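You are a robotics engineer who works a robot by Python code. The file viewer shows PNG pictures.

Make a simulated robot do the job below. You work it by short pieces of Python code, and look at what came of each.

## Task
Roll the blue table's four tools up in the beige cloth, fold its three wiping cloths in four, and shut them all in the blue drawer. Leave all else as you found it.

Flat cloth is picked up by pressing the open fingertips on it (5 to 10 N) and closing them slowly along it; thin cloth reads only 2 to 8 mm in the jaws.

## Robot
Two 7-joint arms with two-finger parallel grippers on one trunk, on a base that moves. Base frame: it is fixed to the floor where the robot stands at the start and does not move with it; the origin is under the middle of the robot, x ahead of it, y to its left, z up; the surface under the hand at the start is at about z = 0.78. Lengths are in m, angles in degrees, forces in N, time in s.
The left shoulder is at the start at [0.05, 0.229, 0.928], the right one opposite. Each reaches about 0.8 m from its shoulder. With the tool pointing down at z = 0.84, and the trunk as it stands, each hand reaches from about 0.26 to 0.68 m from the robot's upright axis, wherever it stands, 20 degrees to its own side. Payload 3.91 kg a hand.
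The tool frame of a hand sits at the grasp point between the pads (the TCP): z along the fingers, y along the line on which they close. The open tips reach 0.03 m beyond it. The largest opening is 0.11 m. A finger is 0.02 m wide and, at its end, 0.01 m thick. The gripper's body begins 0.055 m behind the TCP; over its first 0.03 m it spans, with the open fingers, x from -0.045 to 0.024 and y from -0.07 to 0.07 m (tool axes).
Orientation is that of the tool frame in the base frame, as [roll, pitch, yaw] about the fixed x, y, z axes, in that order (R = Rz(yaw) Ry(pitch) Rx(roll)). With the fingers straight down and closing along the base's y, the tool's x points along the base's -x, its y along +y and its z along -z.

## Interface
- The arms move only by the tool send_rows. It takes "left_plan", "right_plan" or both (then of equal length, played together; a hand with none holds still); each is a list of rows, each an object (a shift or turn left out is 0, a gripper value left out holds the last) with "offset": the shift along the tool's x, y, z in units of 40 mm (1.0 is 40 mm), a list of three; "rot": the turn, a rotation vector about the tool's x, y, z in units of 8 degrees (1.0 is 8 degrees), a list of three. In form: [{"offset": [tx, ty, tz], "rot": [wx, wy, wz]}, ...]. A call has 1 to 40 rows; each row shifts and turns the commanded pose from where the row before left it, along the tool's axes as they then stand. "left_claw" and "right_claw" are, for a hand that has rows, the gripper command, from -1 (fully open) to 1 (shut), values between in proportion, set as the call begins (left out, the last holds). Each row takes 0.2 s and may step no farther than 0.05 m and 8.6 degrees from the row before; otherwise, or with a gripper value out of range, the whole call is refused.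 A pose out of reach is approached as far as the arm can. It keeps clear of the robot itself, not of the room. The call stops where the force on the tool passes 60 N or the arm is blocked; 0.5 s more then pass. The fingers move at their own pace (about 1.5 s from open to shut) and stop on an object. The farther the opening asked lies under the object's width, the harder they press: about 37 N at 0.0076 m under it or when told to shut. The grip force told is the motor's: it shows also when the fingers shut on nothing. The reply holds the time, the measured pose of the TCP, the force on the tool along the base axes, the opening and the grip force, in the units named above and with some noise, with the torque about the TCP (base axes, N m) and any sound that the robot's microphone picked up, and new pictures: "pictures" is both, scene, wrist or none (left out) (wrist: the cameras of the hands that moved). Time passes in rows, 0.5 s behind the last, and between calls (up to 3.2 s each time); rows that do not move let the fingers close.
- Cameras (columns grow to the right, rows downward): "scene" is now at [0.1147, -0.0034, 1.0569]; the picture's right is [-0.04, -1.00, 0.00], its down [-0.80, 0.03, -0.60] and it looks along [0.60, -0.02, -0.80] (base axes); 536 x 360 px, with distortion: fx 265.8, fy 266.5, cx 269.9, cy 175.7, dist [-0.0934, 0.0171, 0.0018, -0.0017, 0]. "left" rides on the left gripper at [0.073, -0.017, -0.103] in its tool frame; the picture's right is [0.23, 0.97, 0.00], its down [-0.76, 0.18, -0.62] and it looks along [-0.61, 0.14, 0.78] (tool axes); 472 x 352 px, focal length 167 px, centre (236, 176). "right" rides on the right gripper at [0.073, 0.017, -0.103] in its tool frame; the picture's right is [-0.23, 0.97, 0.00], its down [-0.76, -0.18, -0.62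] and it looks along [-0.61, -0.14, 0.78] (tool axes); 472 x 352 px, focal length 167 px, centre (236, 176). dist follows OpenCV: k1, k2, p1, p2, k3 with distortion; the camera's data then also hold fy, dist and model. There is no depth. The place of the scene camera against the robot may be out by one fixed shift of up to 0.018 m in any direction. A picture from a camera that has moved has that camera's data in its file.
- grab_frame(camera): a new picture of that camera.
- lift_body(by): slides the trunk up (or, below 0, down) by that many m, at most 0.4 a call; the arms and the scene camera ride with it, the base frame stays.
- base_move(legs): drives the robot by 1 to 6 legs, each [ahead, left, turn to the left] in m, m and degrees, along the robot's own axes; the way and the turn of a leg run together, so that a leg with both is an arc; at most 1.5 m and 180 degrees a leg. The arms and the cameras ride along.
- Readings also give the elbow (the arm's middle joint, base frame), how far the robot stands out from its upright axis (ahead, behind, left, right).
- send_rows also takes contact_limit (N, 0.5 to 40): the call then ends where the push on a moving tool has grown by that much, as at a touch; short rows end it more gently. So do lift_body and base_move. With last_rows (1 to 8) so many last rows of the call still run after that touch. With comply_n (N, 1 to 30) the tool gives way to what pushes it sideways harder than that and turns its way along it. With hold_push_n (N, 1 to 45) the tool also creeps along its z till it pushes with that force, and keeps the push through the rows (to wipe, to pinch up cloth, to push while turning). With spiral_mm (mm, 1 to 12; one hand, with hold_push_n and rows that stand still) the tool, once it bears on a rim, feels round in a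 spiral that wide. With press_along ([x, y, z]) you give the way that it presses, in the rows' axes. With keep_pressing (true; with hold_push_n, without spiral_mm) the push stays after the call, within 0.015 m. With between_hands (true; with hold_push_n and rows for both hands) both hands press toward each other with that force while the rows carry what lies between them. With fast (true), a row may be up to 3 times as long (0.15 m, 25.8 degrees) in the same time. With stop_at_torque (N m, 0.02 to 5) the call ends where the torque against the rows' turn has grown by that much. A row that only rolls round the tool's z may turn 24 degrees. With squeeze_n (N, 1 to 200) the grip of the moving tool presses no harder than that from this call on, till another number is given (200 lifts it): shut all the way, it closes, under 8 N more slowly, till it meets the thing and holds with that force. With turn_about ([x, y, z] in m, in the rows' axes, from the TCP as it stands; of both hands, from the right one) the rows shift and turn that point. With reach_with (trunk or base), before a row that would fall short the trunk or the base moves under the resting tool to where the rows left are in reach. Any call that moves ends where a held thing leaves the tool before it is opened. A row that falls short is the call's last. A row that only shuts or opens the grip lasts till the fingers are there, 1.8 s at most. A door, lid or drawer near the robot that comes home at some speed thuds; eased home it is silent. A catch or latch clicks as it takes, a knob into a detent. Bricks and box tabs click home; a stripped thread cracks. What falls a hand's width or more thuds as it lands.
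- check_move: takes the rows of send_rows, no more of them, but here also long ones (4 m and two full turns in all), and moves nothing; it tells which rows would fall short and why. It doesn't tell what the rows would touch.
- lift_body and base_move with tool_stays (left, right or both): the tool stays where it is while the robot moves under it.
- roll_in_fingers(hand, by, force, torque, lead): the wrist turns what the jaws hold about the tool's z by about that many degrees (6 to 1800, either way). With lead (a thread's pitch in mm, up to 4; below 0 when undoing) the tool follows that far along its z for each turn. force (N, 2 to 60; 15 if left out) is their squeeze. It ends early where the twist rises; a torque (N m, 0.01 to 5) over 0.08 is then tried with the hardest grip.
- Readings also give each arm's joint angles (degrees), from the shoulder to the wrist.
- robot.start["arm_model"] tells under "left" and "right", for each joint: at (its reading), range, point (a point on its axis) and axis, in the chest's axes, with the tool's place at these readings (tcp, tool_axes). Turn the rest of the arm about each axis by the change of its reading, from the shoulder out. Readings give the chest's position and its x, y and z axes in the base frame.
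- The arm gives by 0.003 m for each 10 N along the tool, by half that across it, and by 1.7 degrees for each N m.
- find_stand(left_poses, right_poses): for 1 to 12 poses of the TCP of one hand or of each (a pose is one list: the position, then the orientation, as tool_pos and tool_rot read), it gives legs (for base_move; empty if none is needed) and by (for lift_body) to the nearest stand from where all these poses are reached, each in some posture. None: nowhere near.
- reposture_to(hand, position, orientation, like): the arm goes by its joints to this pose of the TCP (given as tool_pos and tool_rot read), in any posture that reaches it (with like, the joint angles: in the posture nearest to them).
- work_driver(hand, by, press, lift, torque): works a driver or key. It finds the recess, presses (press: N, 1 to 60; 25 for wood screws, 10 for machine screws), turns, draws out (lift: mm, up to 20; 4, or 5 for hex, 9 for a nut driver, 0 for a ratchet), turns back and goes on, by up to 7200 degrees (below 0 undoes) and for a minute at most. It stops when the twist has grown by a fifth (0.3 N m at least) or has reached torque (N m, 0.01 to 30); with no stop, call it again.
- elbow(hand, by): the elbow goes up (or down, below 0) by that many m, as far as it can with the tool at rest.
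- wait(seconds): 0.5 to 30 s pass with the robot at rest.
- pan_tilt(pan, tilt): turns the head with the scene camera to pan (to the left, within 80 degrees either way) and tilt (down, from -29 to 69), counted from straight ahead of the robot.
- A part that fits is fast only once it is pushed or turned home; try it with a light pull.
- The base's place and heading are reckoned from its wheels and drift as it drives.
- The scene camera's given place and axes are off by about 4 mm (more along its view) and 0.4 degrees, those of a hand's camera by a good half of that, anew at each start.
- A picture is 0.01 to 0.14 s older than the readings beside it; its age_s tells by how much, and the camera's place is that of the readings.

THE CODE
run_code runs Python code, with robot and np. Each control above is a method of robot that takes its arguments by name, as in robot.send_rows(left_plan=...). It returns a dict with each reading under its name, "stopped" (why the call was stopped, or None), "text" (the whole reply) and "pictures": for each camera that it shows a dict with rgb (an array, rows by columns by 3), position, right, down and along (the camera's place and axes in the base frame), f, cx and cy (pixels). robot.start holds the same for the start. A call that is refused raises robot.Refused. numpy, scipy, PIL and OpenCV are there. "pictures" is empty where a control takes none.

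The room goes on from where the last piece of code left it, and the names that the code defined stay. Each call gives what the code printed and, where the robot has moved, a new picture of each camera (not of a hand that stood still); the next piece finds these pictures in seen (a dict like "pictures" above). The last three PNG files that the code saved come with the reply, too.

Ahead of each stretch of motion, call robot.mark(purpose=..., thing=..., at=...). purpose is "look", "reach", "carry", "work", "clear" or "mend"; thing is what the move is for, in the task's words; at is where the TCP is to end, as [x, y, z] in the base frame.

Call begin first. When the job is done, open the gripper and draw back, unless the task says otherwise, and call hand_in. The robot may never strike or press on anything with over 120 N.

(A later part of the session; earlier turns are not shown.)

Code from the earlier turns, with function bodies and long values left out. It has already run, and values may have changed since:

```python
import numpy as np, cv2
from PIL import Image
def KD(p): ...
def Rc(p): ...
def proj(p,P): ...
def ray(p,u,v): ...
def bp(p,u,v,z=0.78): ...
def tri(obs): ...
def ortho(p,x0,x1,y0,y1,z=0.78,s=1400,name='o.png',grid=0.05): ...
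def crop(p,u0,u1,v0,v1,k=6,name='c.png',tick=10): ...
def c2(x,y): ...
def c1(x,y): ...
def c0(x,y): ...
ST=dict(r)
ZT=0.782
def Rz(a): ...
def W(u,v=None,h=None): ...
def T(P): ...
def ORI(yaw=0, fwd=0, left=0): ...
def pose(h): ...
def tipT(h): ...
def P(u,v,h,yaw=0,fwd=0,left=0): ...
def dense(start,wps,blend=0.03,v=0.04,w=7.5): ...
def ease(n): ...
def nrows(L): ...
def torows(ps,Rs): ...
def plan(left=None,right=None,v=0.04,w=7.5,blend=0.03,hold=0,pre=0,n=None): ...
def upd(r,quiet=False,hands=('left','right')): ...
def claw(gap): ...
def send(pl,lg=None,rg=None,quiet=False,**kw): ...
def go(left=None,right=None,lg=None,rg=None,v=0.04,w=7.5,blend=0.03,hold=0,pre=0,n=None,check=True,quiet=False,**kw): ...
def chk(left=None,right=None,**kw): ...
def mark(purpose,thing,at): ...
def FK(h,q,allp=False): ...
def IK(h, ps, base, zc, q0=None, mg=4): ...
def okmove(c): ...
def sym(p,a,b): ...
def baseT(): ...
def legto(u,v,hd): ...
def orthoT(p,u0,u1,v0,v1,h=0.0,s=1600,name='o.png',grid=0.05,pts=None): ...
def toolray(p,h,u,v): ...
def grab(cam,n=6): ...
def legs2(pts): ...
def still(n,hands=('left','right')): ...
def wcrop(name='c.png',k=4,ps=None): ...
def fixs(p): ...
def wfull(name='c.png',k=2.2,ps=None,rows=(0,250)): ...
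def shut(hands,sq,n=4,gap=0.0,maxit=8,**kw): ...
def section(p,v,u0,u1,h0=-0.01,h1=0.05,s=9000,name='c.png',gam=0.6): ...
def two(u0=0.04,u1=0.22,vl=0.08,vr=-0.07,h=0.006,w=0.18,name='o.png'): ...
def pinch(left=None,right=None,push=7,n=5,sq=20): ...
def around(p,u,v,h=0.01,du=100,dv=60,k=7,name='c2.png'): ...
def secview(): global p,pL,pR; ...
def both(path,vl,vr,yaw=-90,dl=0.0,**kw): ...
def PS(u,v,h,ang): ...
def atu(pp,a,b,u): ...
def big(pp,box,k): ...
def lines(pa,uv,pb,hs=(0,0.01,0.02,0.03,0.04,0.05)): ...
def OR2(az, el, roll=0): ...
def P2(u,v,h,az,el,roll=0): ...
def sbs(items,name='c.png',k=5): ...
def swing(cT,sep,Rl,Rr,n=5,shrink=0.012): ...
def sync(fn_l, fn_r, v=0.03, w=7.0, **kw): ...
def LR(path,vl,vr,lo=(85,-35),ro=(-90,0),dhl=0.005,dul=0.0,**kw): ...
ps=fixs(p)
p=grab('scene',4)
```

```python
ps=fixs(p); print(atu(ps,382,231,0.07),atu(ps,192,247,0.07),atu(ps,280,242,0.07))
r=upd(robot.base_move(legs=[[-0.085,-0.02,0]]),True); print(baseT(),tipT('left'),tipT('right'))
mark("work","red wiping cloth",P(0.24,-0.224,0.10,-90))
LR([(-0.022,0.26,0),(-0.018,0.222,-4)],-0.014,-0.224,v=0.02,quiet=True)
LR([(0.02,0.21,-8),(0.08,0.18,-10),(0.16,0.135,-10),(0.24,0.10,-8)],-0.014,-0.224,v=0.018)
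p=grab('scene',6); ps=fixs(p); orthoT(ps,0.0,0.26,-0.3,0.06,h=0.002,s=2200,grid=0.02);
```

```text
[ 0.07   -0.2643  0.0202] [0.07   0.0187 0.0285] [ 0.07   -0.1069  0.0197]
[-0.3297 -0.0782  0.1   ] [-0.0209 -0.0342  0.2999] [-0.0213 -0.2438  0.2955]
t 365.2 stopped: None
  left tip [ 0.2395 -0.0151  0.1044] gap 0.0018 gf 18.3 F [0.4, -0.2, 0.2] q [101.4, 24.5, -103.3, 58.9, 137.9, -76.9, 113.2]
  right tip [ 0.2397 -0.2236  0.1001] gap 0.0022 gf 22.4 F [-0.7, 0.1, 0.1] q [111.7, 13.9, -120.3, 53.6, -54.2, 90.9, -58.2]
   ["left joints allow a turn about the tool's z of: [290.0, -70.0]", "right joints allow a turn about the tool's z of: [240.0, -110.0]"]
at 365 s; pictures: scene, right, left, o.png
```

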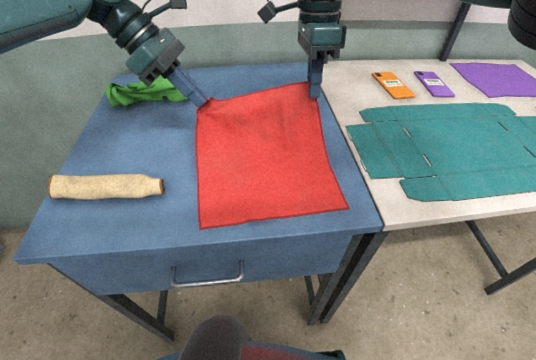

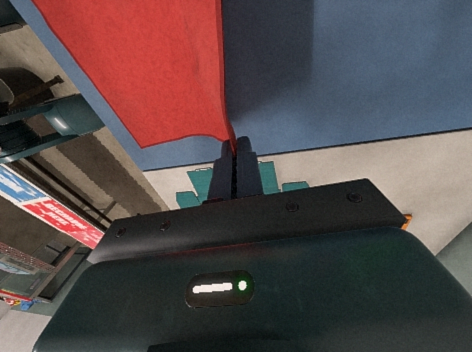

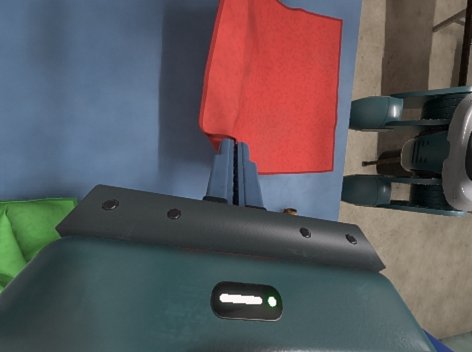

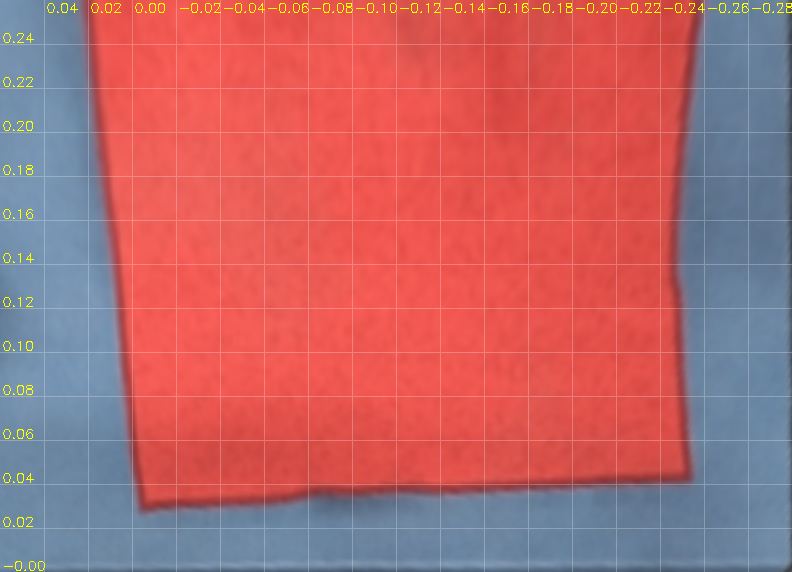

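```python
pR=grab('right',4); pL=grab('left',4)
print('R cam corner',T(bp(pR,141.5,147.5,ZT+0.002)),'L cam',T(bp(pL,333,171,ZT+0.002)),T(bp(pL,342.5,20,ZT+0.002)))
path=[(0.205,0.11,3),(0.16,0.10,15),(0.115,0.07,27),(0.082,0.035,36)]
n=len(path)
sync([P(u-0.018*(i+1)/n,-0.014-0.014*(i+1)/n,h+0.002,85,f,-35) for i,(u,h,f) in enumerate(path)],[P(u,-0.224-0.018*(i+1)/n,h,-90,f) for i,(u,h,f) in enumerate(path)],v=0.016)
pR=grab('right',4); pL=grab('left',4); p=grab('scene',5)
two(u0=0.0,u1=0.2,vl=-0.15,vr=-0.3,h=0.004,w=0.2)
```

```text
R cam corner [ 0.0509 -0.2514  0.002 ] L cam [ 0.0425 -0.0035  0.002 ] [ 0.0552 -0.2516  0.002 ]
t 369.1 stopped: None
  left tip [ 0.0645 -0.0286  0.0379] gap 0.0018 gf 17.6 F [0.9, -1.3, -0.2] q [52.6, 51.6, -66.0, 142.1, 37.9, -64.4, 172.4]
  right tip [ 0.0821 -0.2413  0.0357] gap 0.0022 gf 22.4 F [-0.2, -0.4, -0.2] q [118.3, 44.2, -124.8, 140.6, -126.1, 70.4, 14.6]
   ["left joints allow a turn about the tool's z of: [360.0, -50.0]", "right joints allow a turn about the tool's z of: [200.0, -200.0]"]
at 369 s; pictures: scene, right, left, o.png
```

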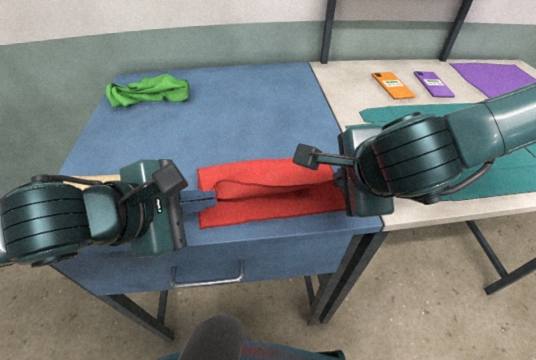

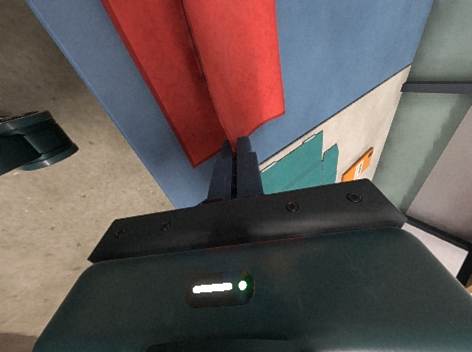

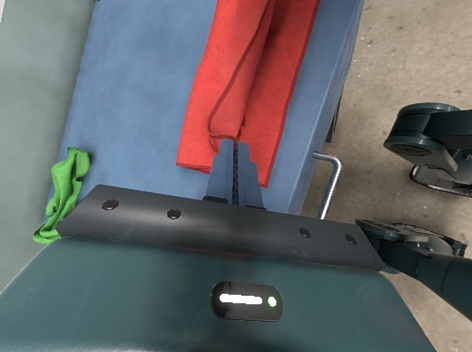

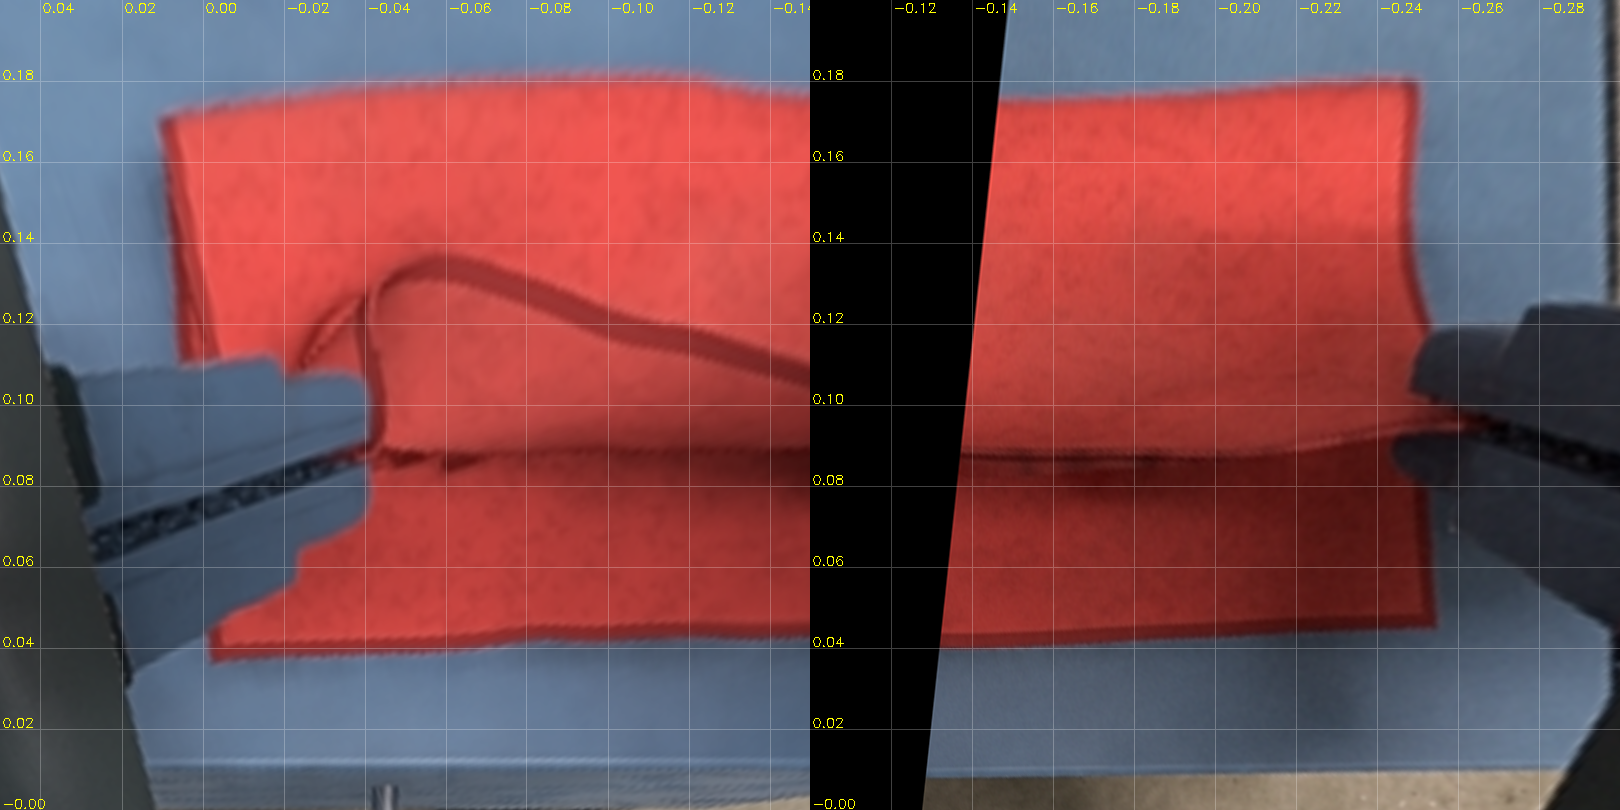

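```python
sync([P(0.061,-0.026,0.014,85,22,-28)],[P(0.069,-0.243,0.014,-90,33)],v=0.008,w=4,quiet=True)
mark("clear","red wiping cloth",P(0.02,-0.245,0.04,-90,0))
sync([P(0.060,-0.024,0.012,85,5,-18)],[P(0.066,-0.243,0.015,-90,20)],w=5,lg=0.024,rg=0.02,squeeze_n=200,quiet=True)
sync([P(0.045,-0.02,0.009,85,-3,-10),P(0.015,-0.016,0.008,85,-6,-8),P(0.008,-0.014,0.04,85,-6,-8)],[P(0.05,-0.243,0.010,-90,3),P(0.02,-0.243,0.007,-90,-5),P(0.012,-0.243,0.04,-90,-5)],v=0.01,w=6)
pR=grab('right',4); pL=grab('left',4); p=grab('scene',5)
two(u0=0.0,u1=0.2,vl=-0.15,vr=-0.3,h=0.004,w=0.2)
```

```text
t 374.7 stopped: None
  left tip [ 0.0079 -0.0145  0.04  ] gap 0.0238 gf 0.0 F [0.1, 0.1, 0.0] q [73.8, 33.0, -68.2, 120.7, 91.4, -99.8, 171.1]
  right tip [ 0.0112 -0.2428  0.0389] gap 0.0202 gf 0.1 F [-0.7, -0.3, -0.2] q [119.8, 43.6, -118.9, 124.8, -71.3, 74.0, -17.9]
   ["left joints allow a turn about the tool's z of: [340.0, 0.0]", "right joints allow a turn about the tool's z of: [200.0, -150.0]"]
at 375 s; pictures: scene, right, left, o.png
```

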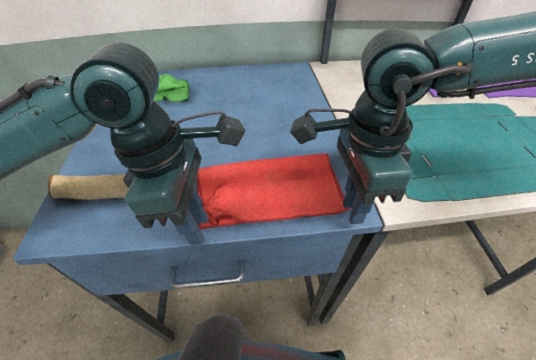

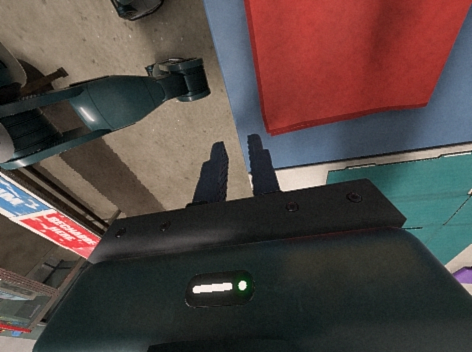

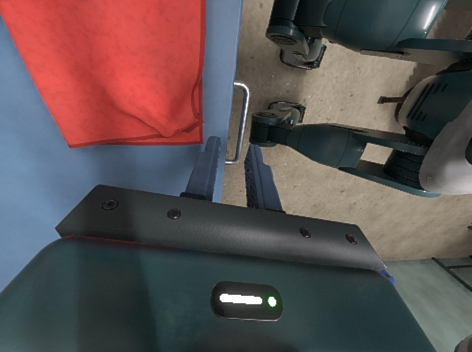

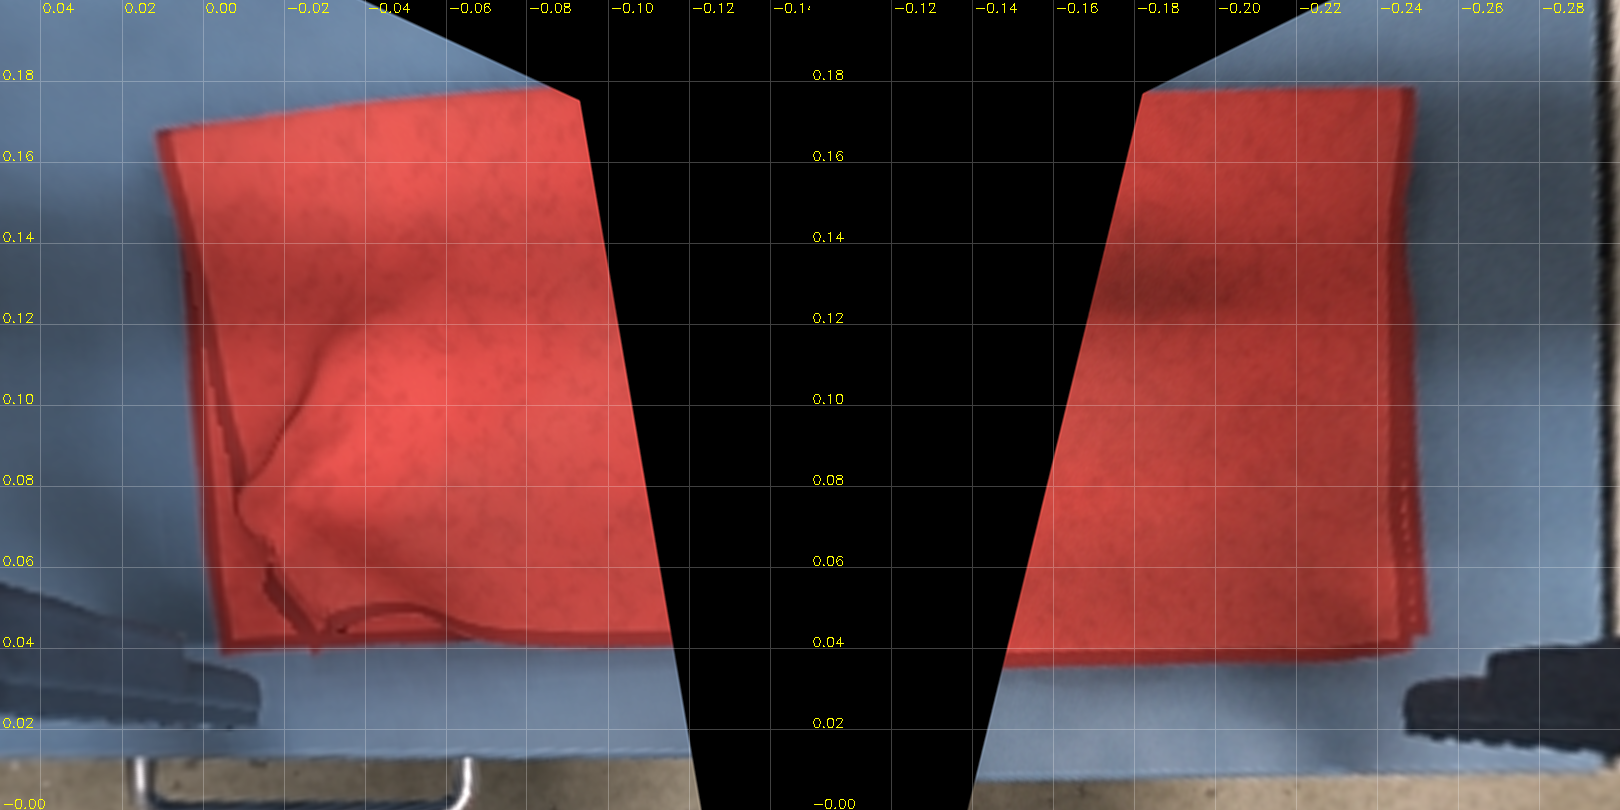

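```python
mark("work","red wiping cloth",P(0.05,0.01,0.003,0))
go(left=[P(0.05,-0.045,0.035,30),P(0.06,-0.06,0.012,10)],right=[P(0.08,-0.245,0.05,-45),P(0.11,-0.25,0.045,-10)],lg=0.002,rg=0.026,w=8.4,v=0.03,blend=0.01,quiet=True)
go(left=[P(0.058,-0.055,0.003,10),P(0.052,-0.005,0.003,10),P(0.05,0.012,0.004,10),P(0.055,0.03,0.045,10)],v=0.01,blend=0.003)
pR=grab('right',4); pL=grab('left',4); p=grab('scene',5)
two(u0=0.0,u1=0.2,vl=-0.15,vr=-0.3,h=0.003,w=0.2)
```

```text
t 380.6 stopped: None
  left tip [0.0545 0.0306 0.0452] gap 0.0 gf 28.7 F [0.0, -0.1, -0.1] q [85.9, 37.0, -79.2, 116.5, 90.9, -98.8, 89.3]
   ["left joints allow a turn about the tool's z of: [260.0, -80.0]"]
at 381 s; pictures: scene, right, left, o.png
```

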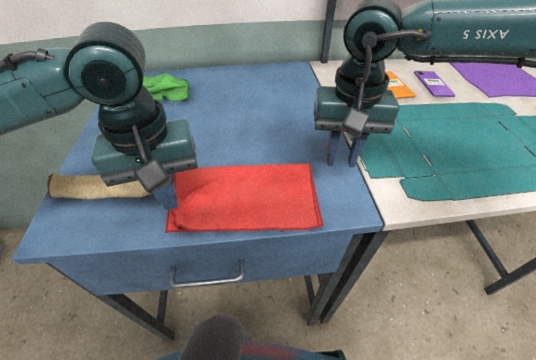

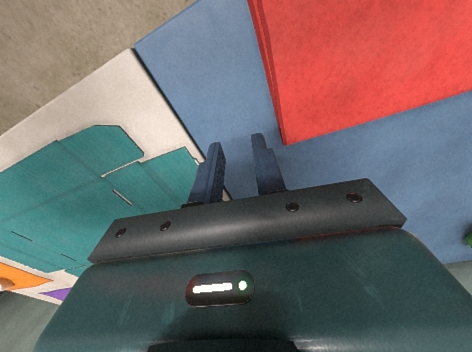

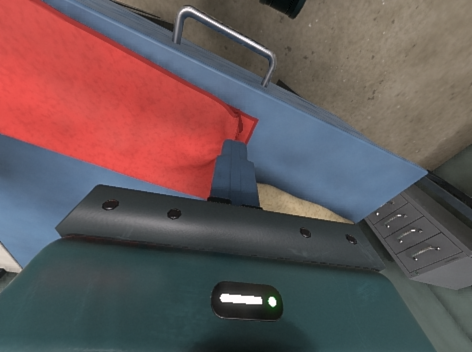

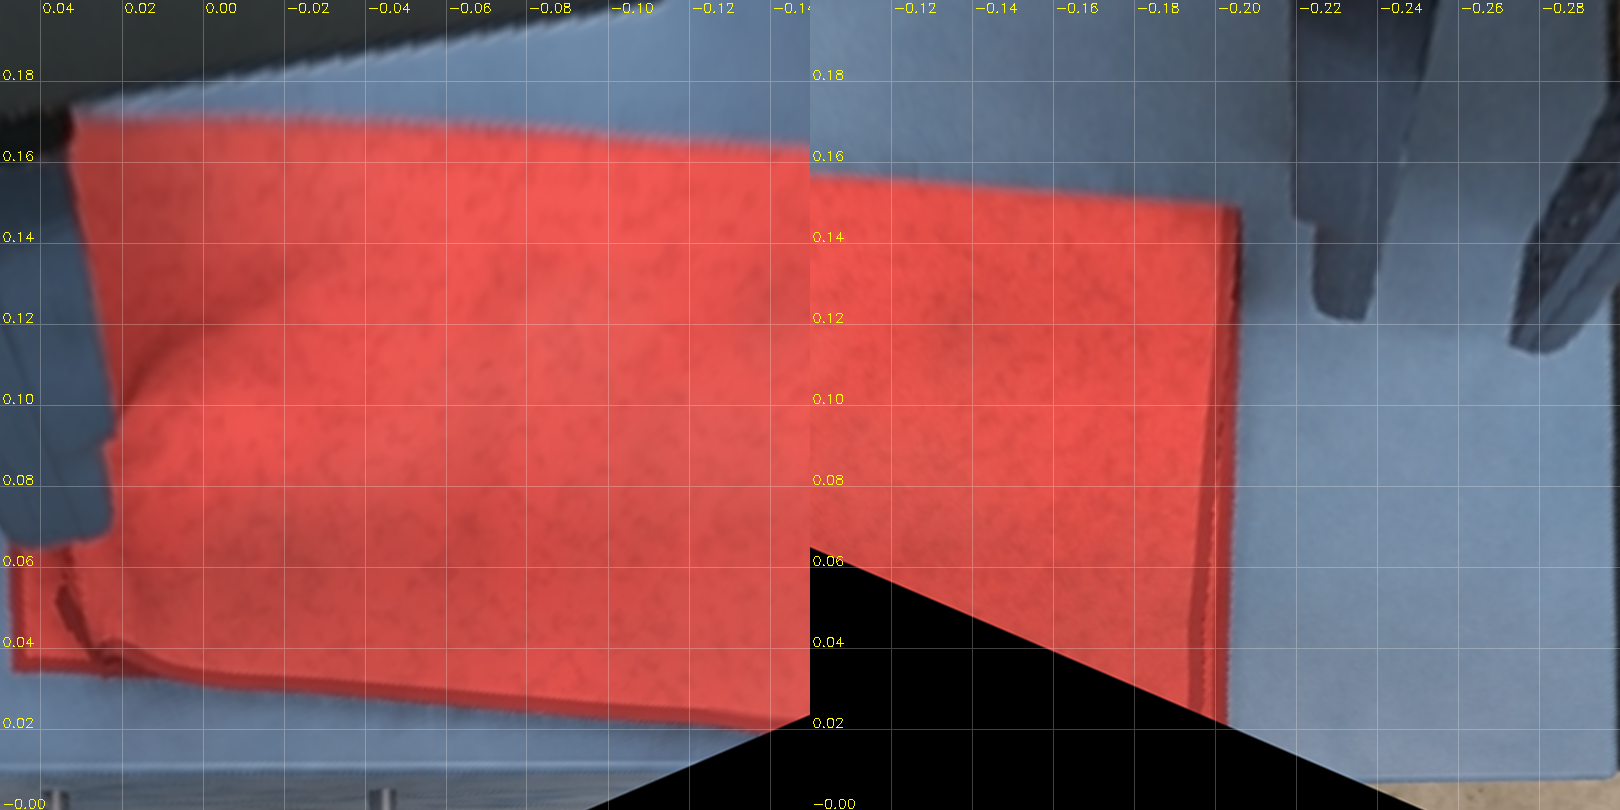

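```python
mark("reach","red wiping cloth",P(0.083,-0.181,0.002,-2))
go(right=[P(0.083,-0.182,0.02,-2)],rg=0.024,v=0.025,quiet=True)
pinch(right=[P(0.083,-0.181,0.004,-2)],push=8)
mark("work","red wiping cloth",P(0.04,0.055,0.003,10))
go(left=[P(0.06,-0.01,0.025,10),P(0.062,-0.012,0.004,10)],v=0.025,blend=0.005,quiet=True)
go(left=[P(0.058,0.01,0.0025,10),P(0.046,0.04,0.0022,10),P(0.04,0.055,0.003,10),P(0.04,0.07,0.05,10)],v=0.01,blend=0.003)
pR=grab('right',4); pL=grab('left',4); p=grab('scene',5)
two(u0=0.0,u1=0.2,vl=-0.1,vr=-0.25,h=0.003,w=0.2)
```

```text
shut [('right', 0.0025, 8.0, array([ 0.0838, -0.1816,  0.0025]), [-1.5, -0.4, 6.6])]
t 391.1 stopped: None
  left tip [0.0397 0.0709 0.0495] gap 0.0 gf 29.0 F [0.2, -0.1, -0.3] q [84.9, 45.5, -77.2, 122.6, 91.5, -99.4, 87.0]
   ["left joints allow a turn about the tool's z of: [250.0, -80.0]"]
at 391 s; pictures: scene, right, left, o.png
```

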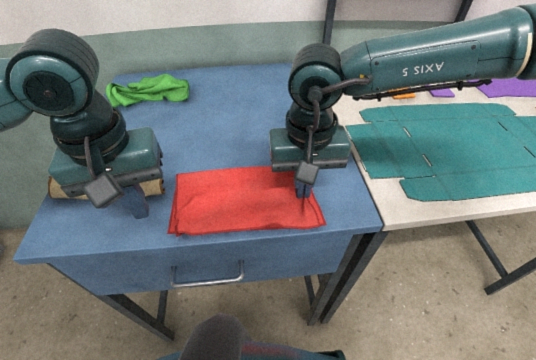

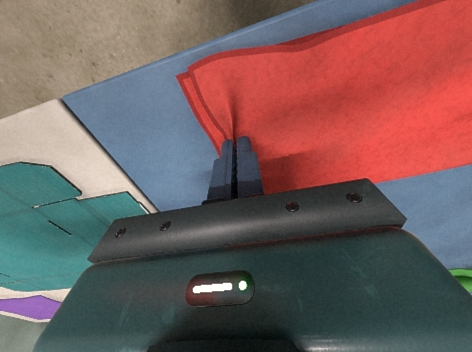

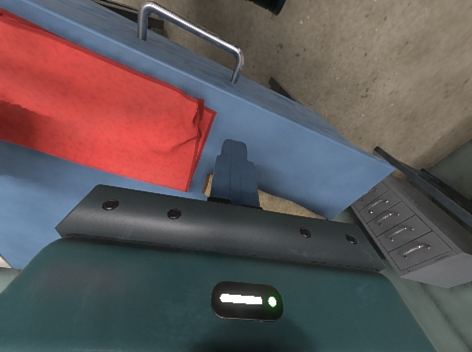

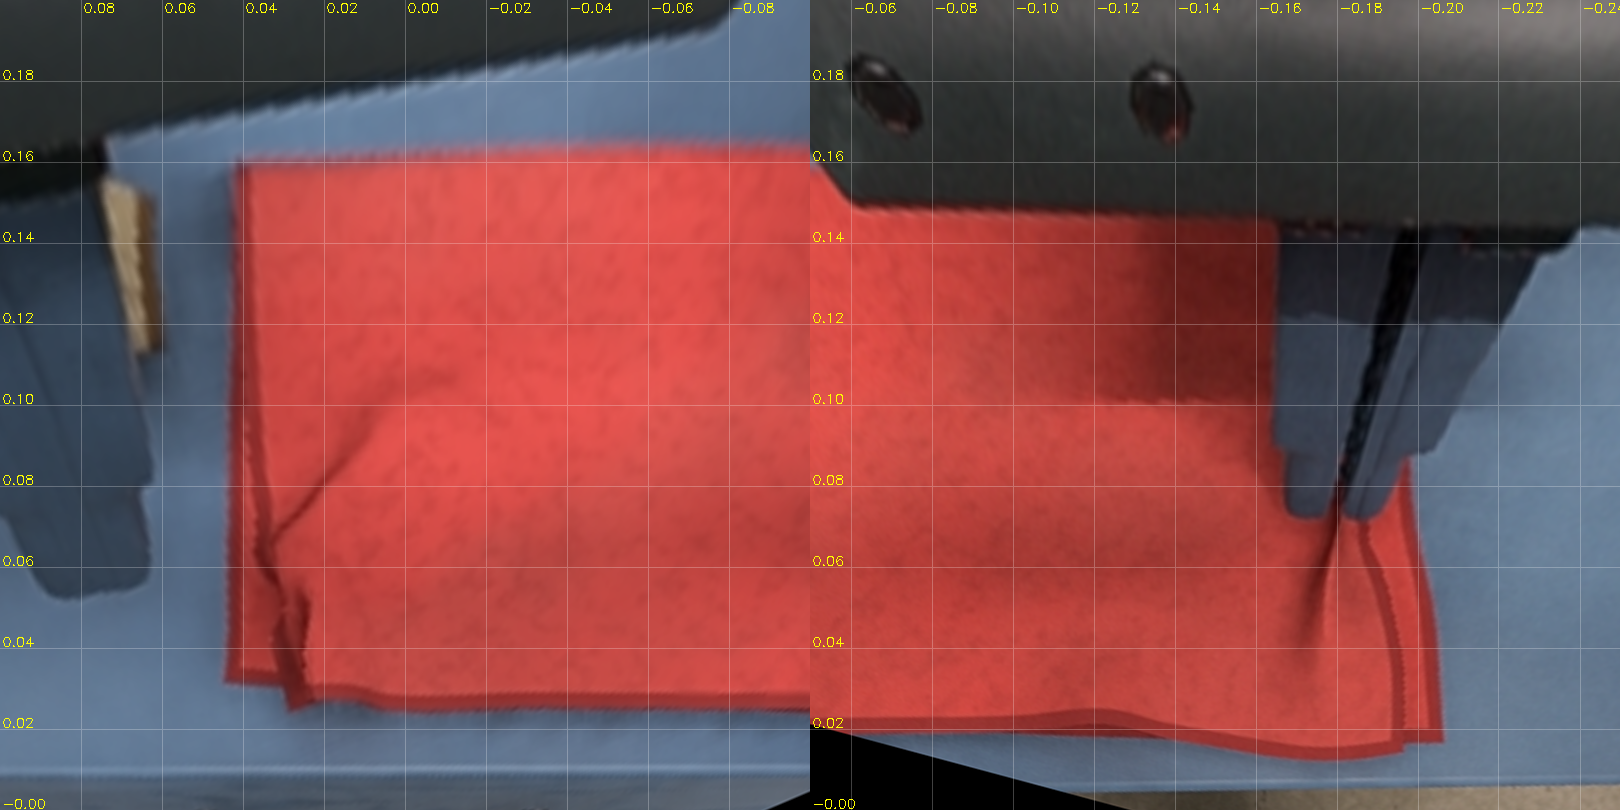

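```python
mark("mend","red wiping cloth",P(0.083,-0.186,0.001,-2))
go(right=[P(0.083,-0.184,0.006,-2,0,-2.5)],rg=0.04,n=3,squeeze_n=200,quiet=True)
go(right=[P(0.083,-0.186,0.012,-2,0,-2.5)],n=2,quiet=True)
pR=grab('right',4); orthoT(pR,0.0,0.15,-0.25,-0.1,h=0.002,s=4000,grid=0.02);
```

```text
at 393 s; pictures: scene, right, o.png
```

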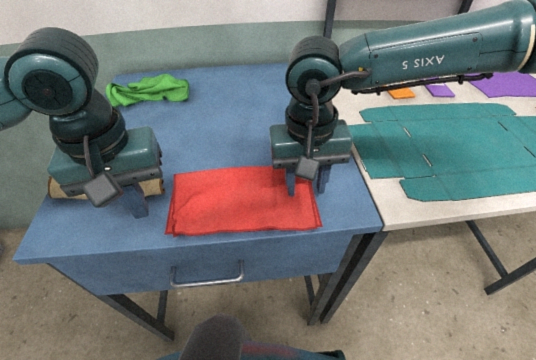

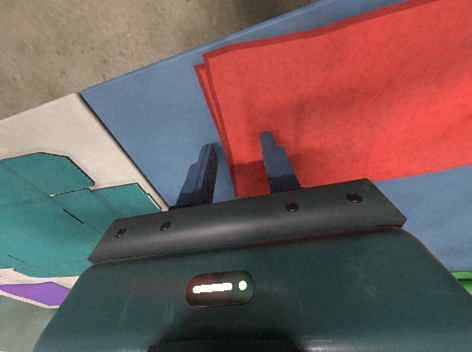

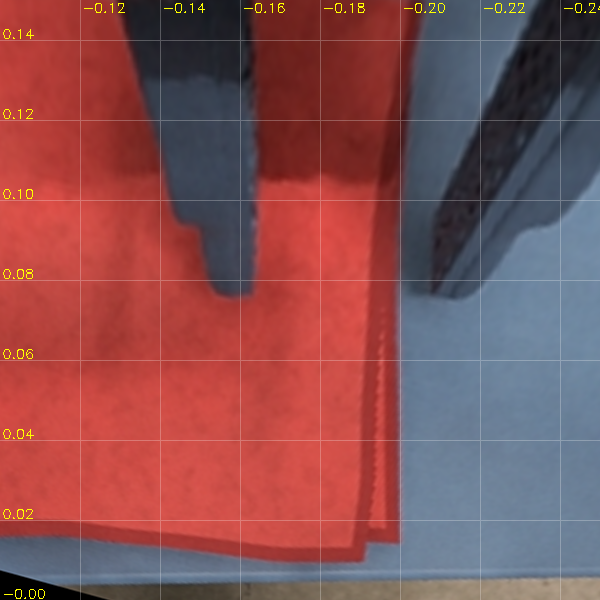

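```python
pinch(right=[P(0.083,-0.183,0.003,-2,0,2.5)],push=8,n=8)
pR=grab('right',4); crop(pR,170,300,60,180,6,'c.png'); print(ST['right_finger_gap'])
```

```text
shut [('right', 0.0101, 14.9, array([ 0.0833, -0.1828,  0.0017]), [-1.2, -0.5, 6.4])]
0.0097
at 399 s; pictures: scene, right, c.png
```

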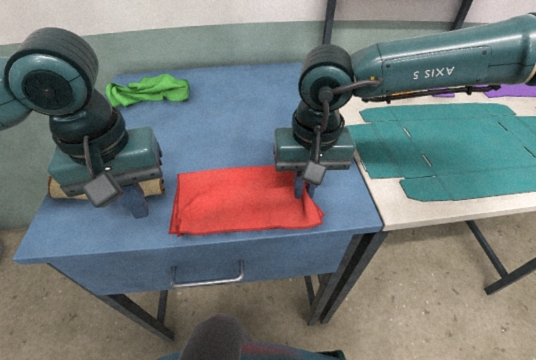

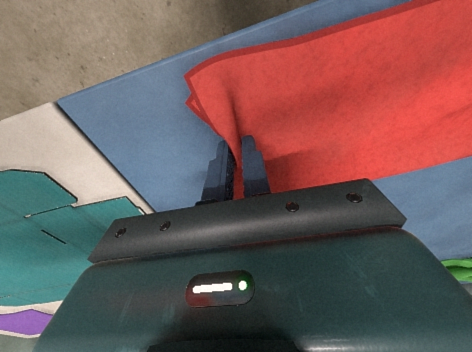

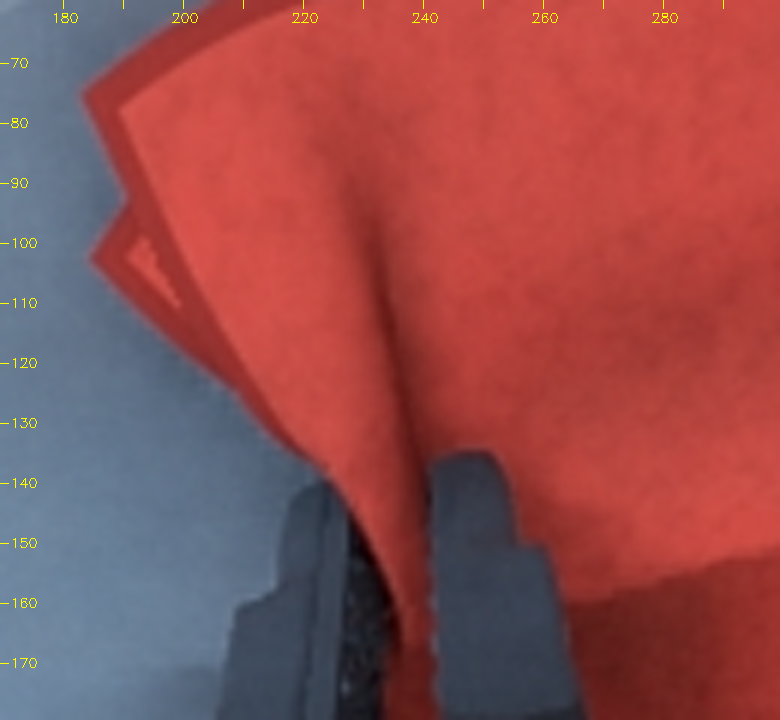

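```python
send(still(2,['right']),rg=0,squeeze_n=40)
mark("work","red wiping cloth",P(0.095,0.0,0.015,0,0,-30))
go(right=[P(0.084,-0.18,0.02,-2,0,0),P(0.085,-0.16,0.06,-2,0,-8)],left=[P(0.05,0.2,0.09,0)],lg=0.03,v=0.018,blend=0.006)
pR=grab('right',4); p=grab('scene',5); sbs([(pR,W(0.06,-0.16,0.03),70,60),(p,W(0.08,-0.14,0.02),70,60)],k=4)
```

```text
t 399.8 stopped: None
  right tip [ 0.0835 -0.1823  0.0019] gap 0.0076 gf 31.8 F [0.4, -0.4, 9.1] q [105.6, 33.1, -110.9, 110.4, -81.2, 71.7, -104.3]
   ["right joints allow a turn about the tool's z of: [290.0, -60.0]"]
t 402.1 stopped: None
  left tip [0.0498 0.1994 0.0898] gap 0.0299 gf 0.2 F [0.0, -0.1, -0.3] q [86.1, 66.1, -70.5, 119.5, 96.9, -104.6, 54.2]
  right tip [ 0.084  -0.1603  0.0568] gap 0.0032 gf 37.3 F [-0.5, -0.1, -0.1] q [111.4, 22.2, -107.7, 103.4, -73.9, 84.8, -101.9]
   ["left joints allow a turn about the tool's z of: [220.0, -110.0]", "right joints allow a turn about the tool's z of: [300.0, -70.0]"]
at 402 s; pictures: scene, right, left, c.png
```

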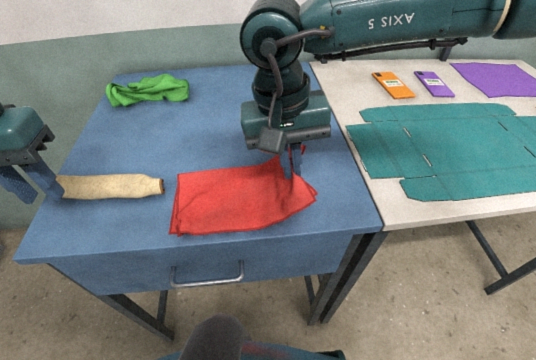

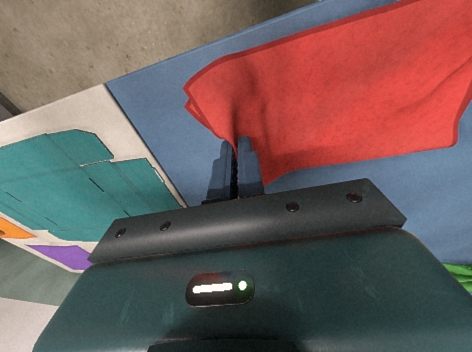

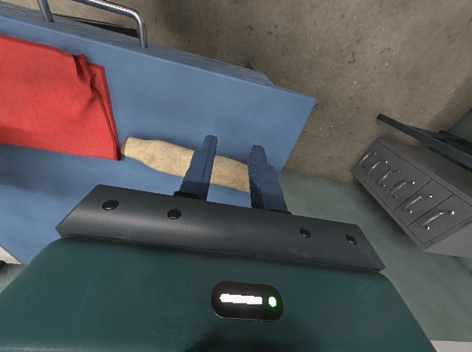

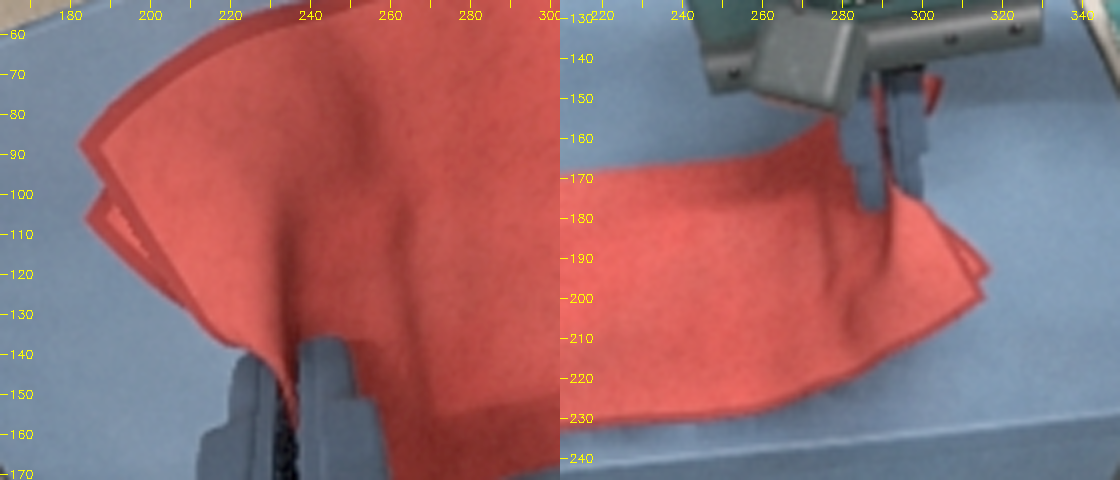

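```python
print(tipT('left'), tipT('right'), baseT())
```

```text
[0.0498 0.1994 0.0898] [ 0.084  -0.1603  0.0568] [-0.3301 -0.0783  0.1   ]
at 402 s; pictures: none, as the robot has not moved
```

```python
pS=fixs(grab('scene')); pL=grab('left'); pR=grab('right')
crop(pS,0,536,0,360,3,'s.png')
orthoT(pS,-0.02,0.62,-0.33,0.33,h=0.004,s=1500,name='o.png')
Image.fromarray(np.hstack([cv2.resize(pL['rgb'],None,fx=2,fy=2,interpolation=cv2.INTER_CUBIC),cv2.resize(pR['rgb'],None,fx=2,fy=2,interpolation=cv2.INTER_CUBIC)])).save('w.png')
```

```text
at 402 s; pictures: s.png, o.png, w.png
```

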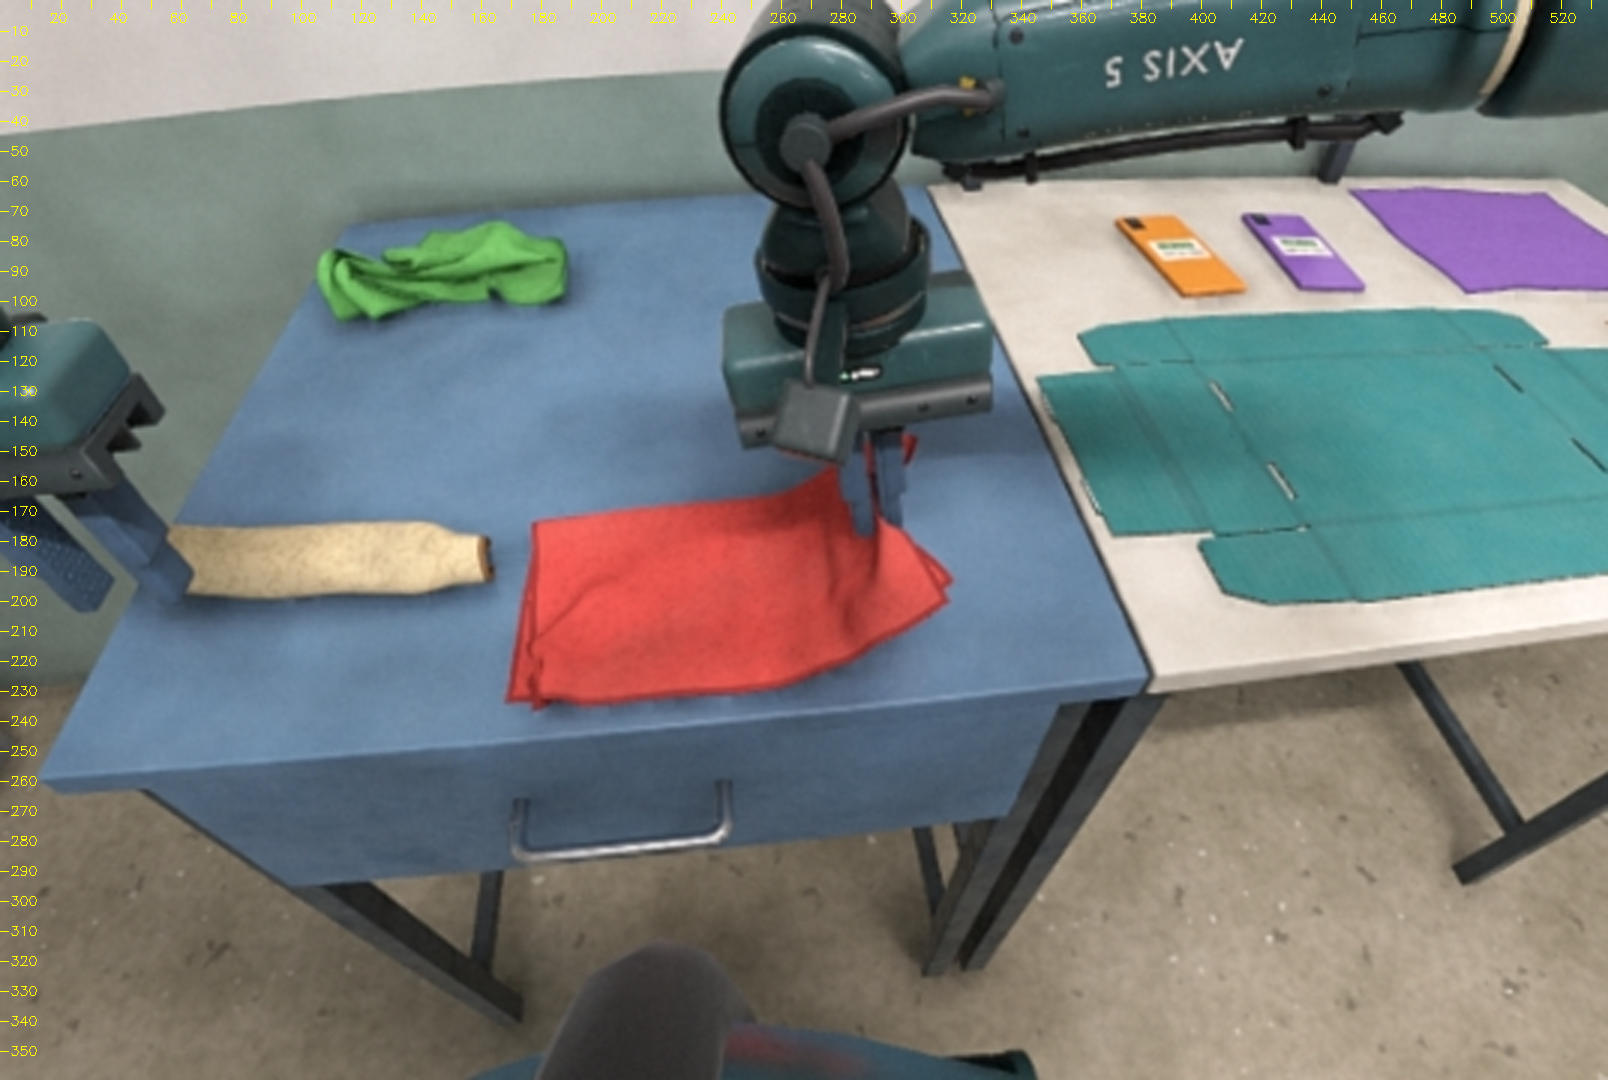

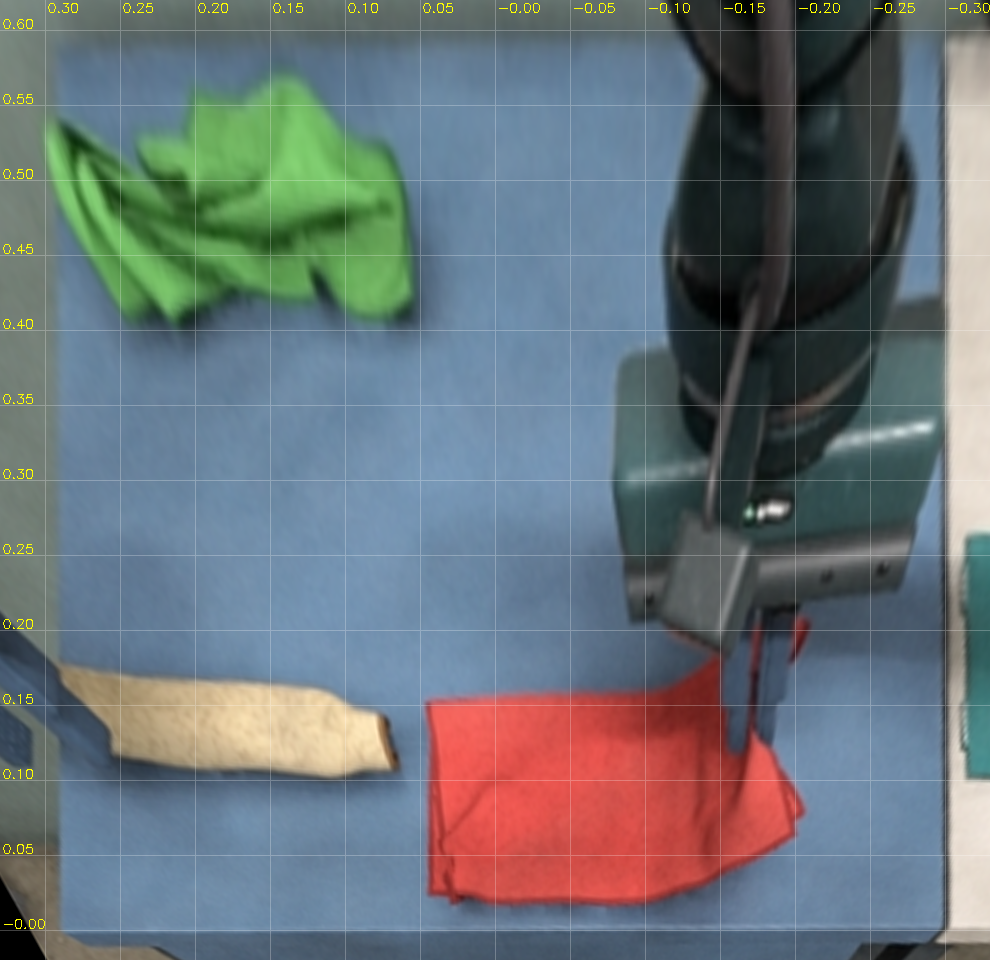

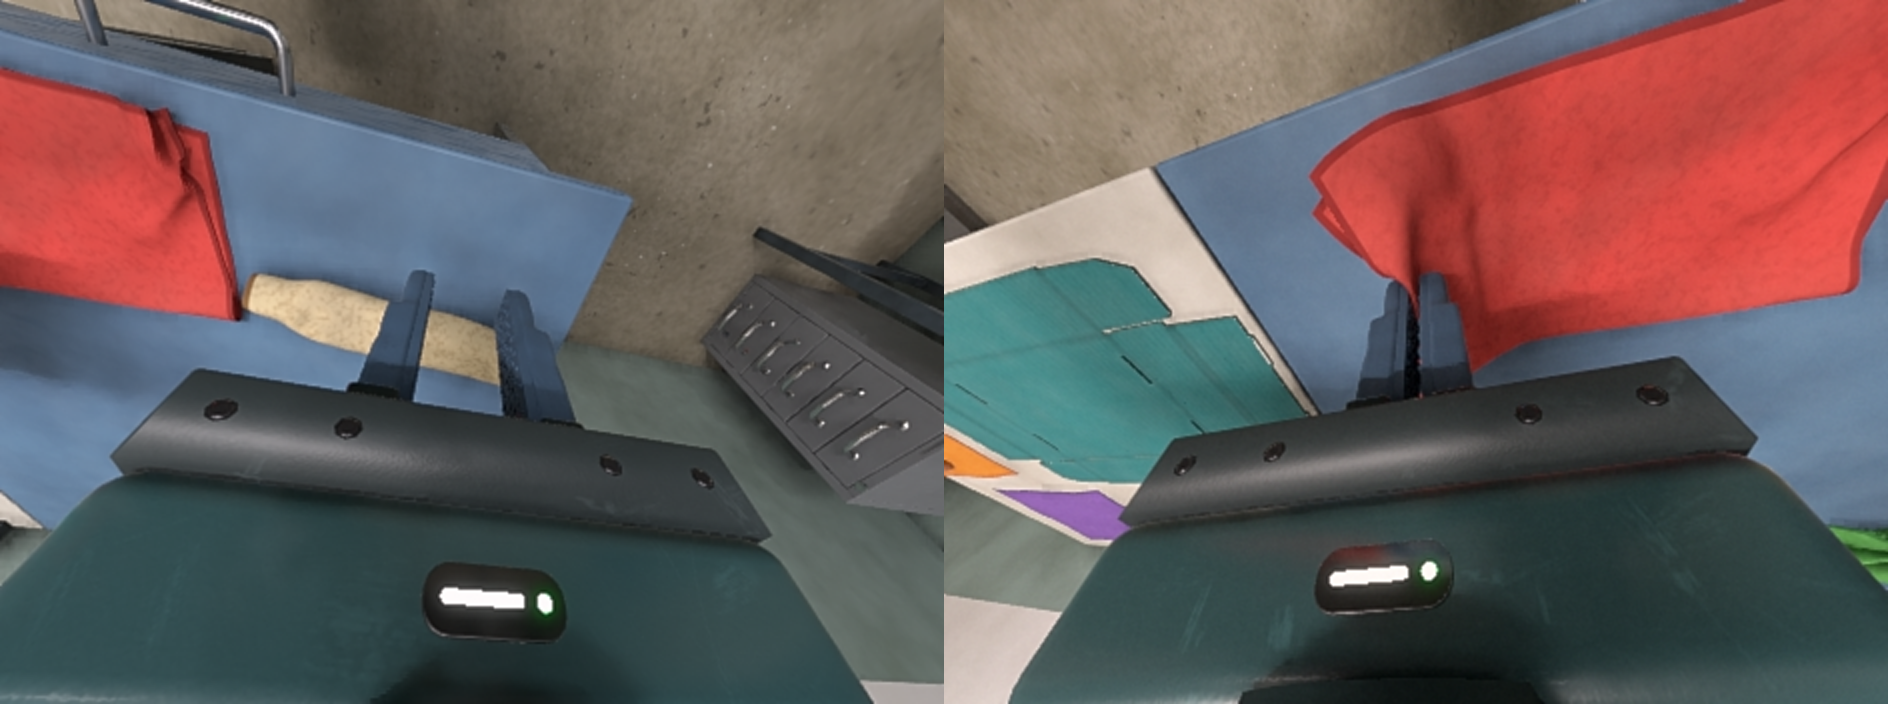

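```python
mark('work','red wiping cloth',P(0.092,-0.01,0.04,-2,0,-30))
r=go(right=[P(0.087,-0.125,0.083,-2,0,-12),P(0.09,-0.08,0.094,-2,0,-18),P(0.092,-0.035,0.078,-2,0,-24),P(0.092,-0.008,0.045,-2,0,-30)],v=0.022,blend=0.02)
pS=fixs(grab('scene')); pL=grab('left'); pR=grab('right')
crop(pS,130,330,110,260,7,'s.png')
wfull('w.png')
```

```text
t 404.8 stopped: None
  right tip [ 0.0916 -0.0081  0.0437] gap 0.0032 gf 36.9 F [-0.6, -0.1, 0.1] q [105.5, -23.0, -112.4, 57.0, -70.3, 104.2, -104.7]
   ["right joints allow a turn about the tool's z of: [270.0, -70.0]"]
at 405 s; pictures: scene, right, s.png, w.png
```

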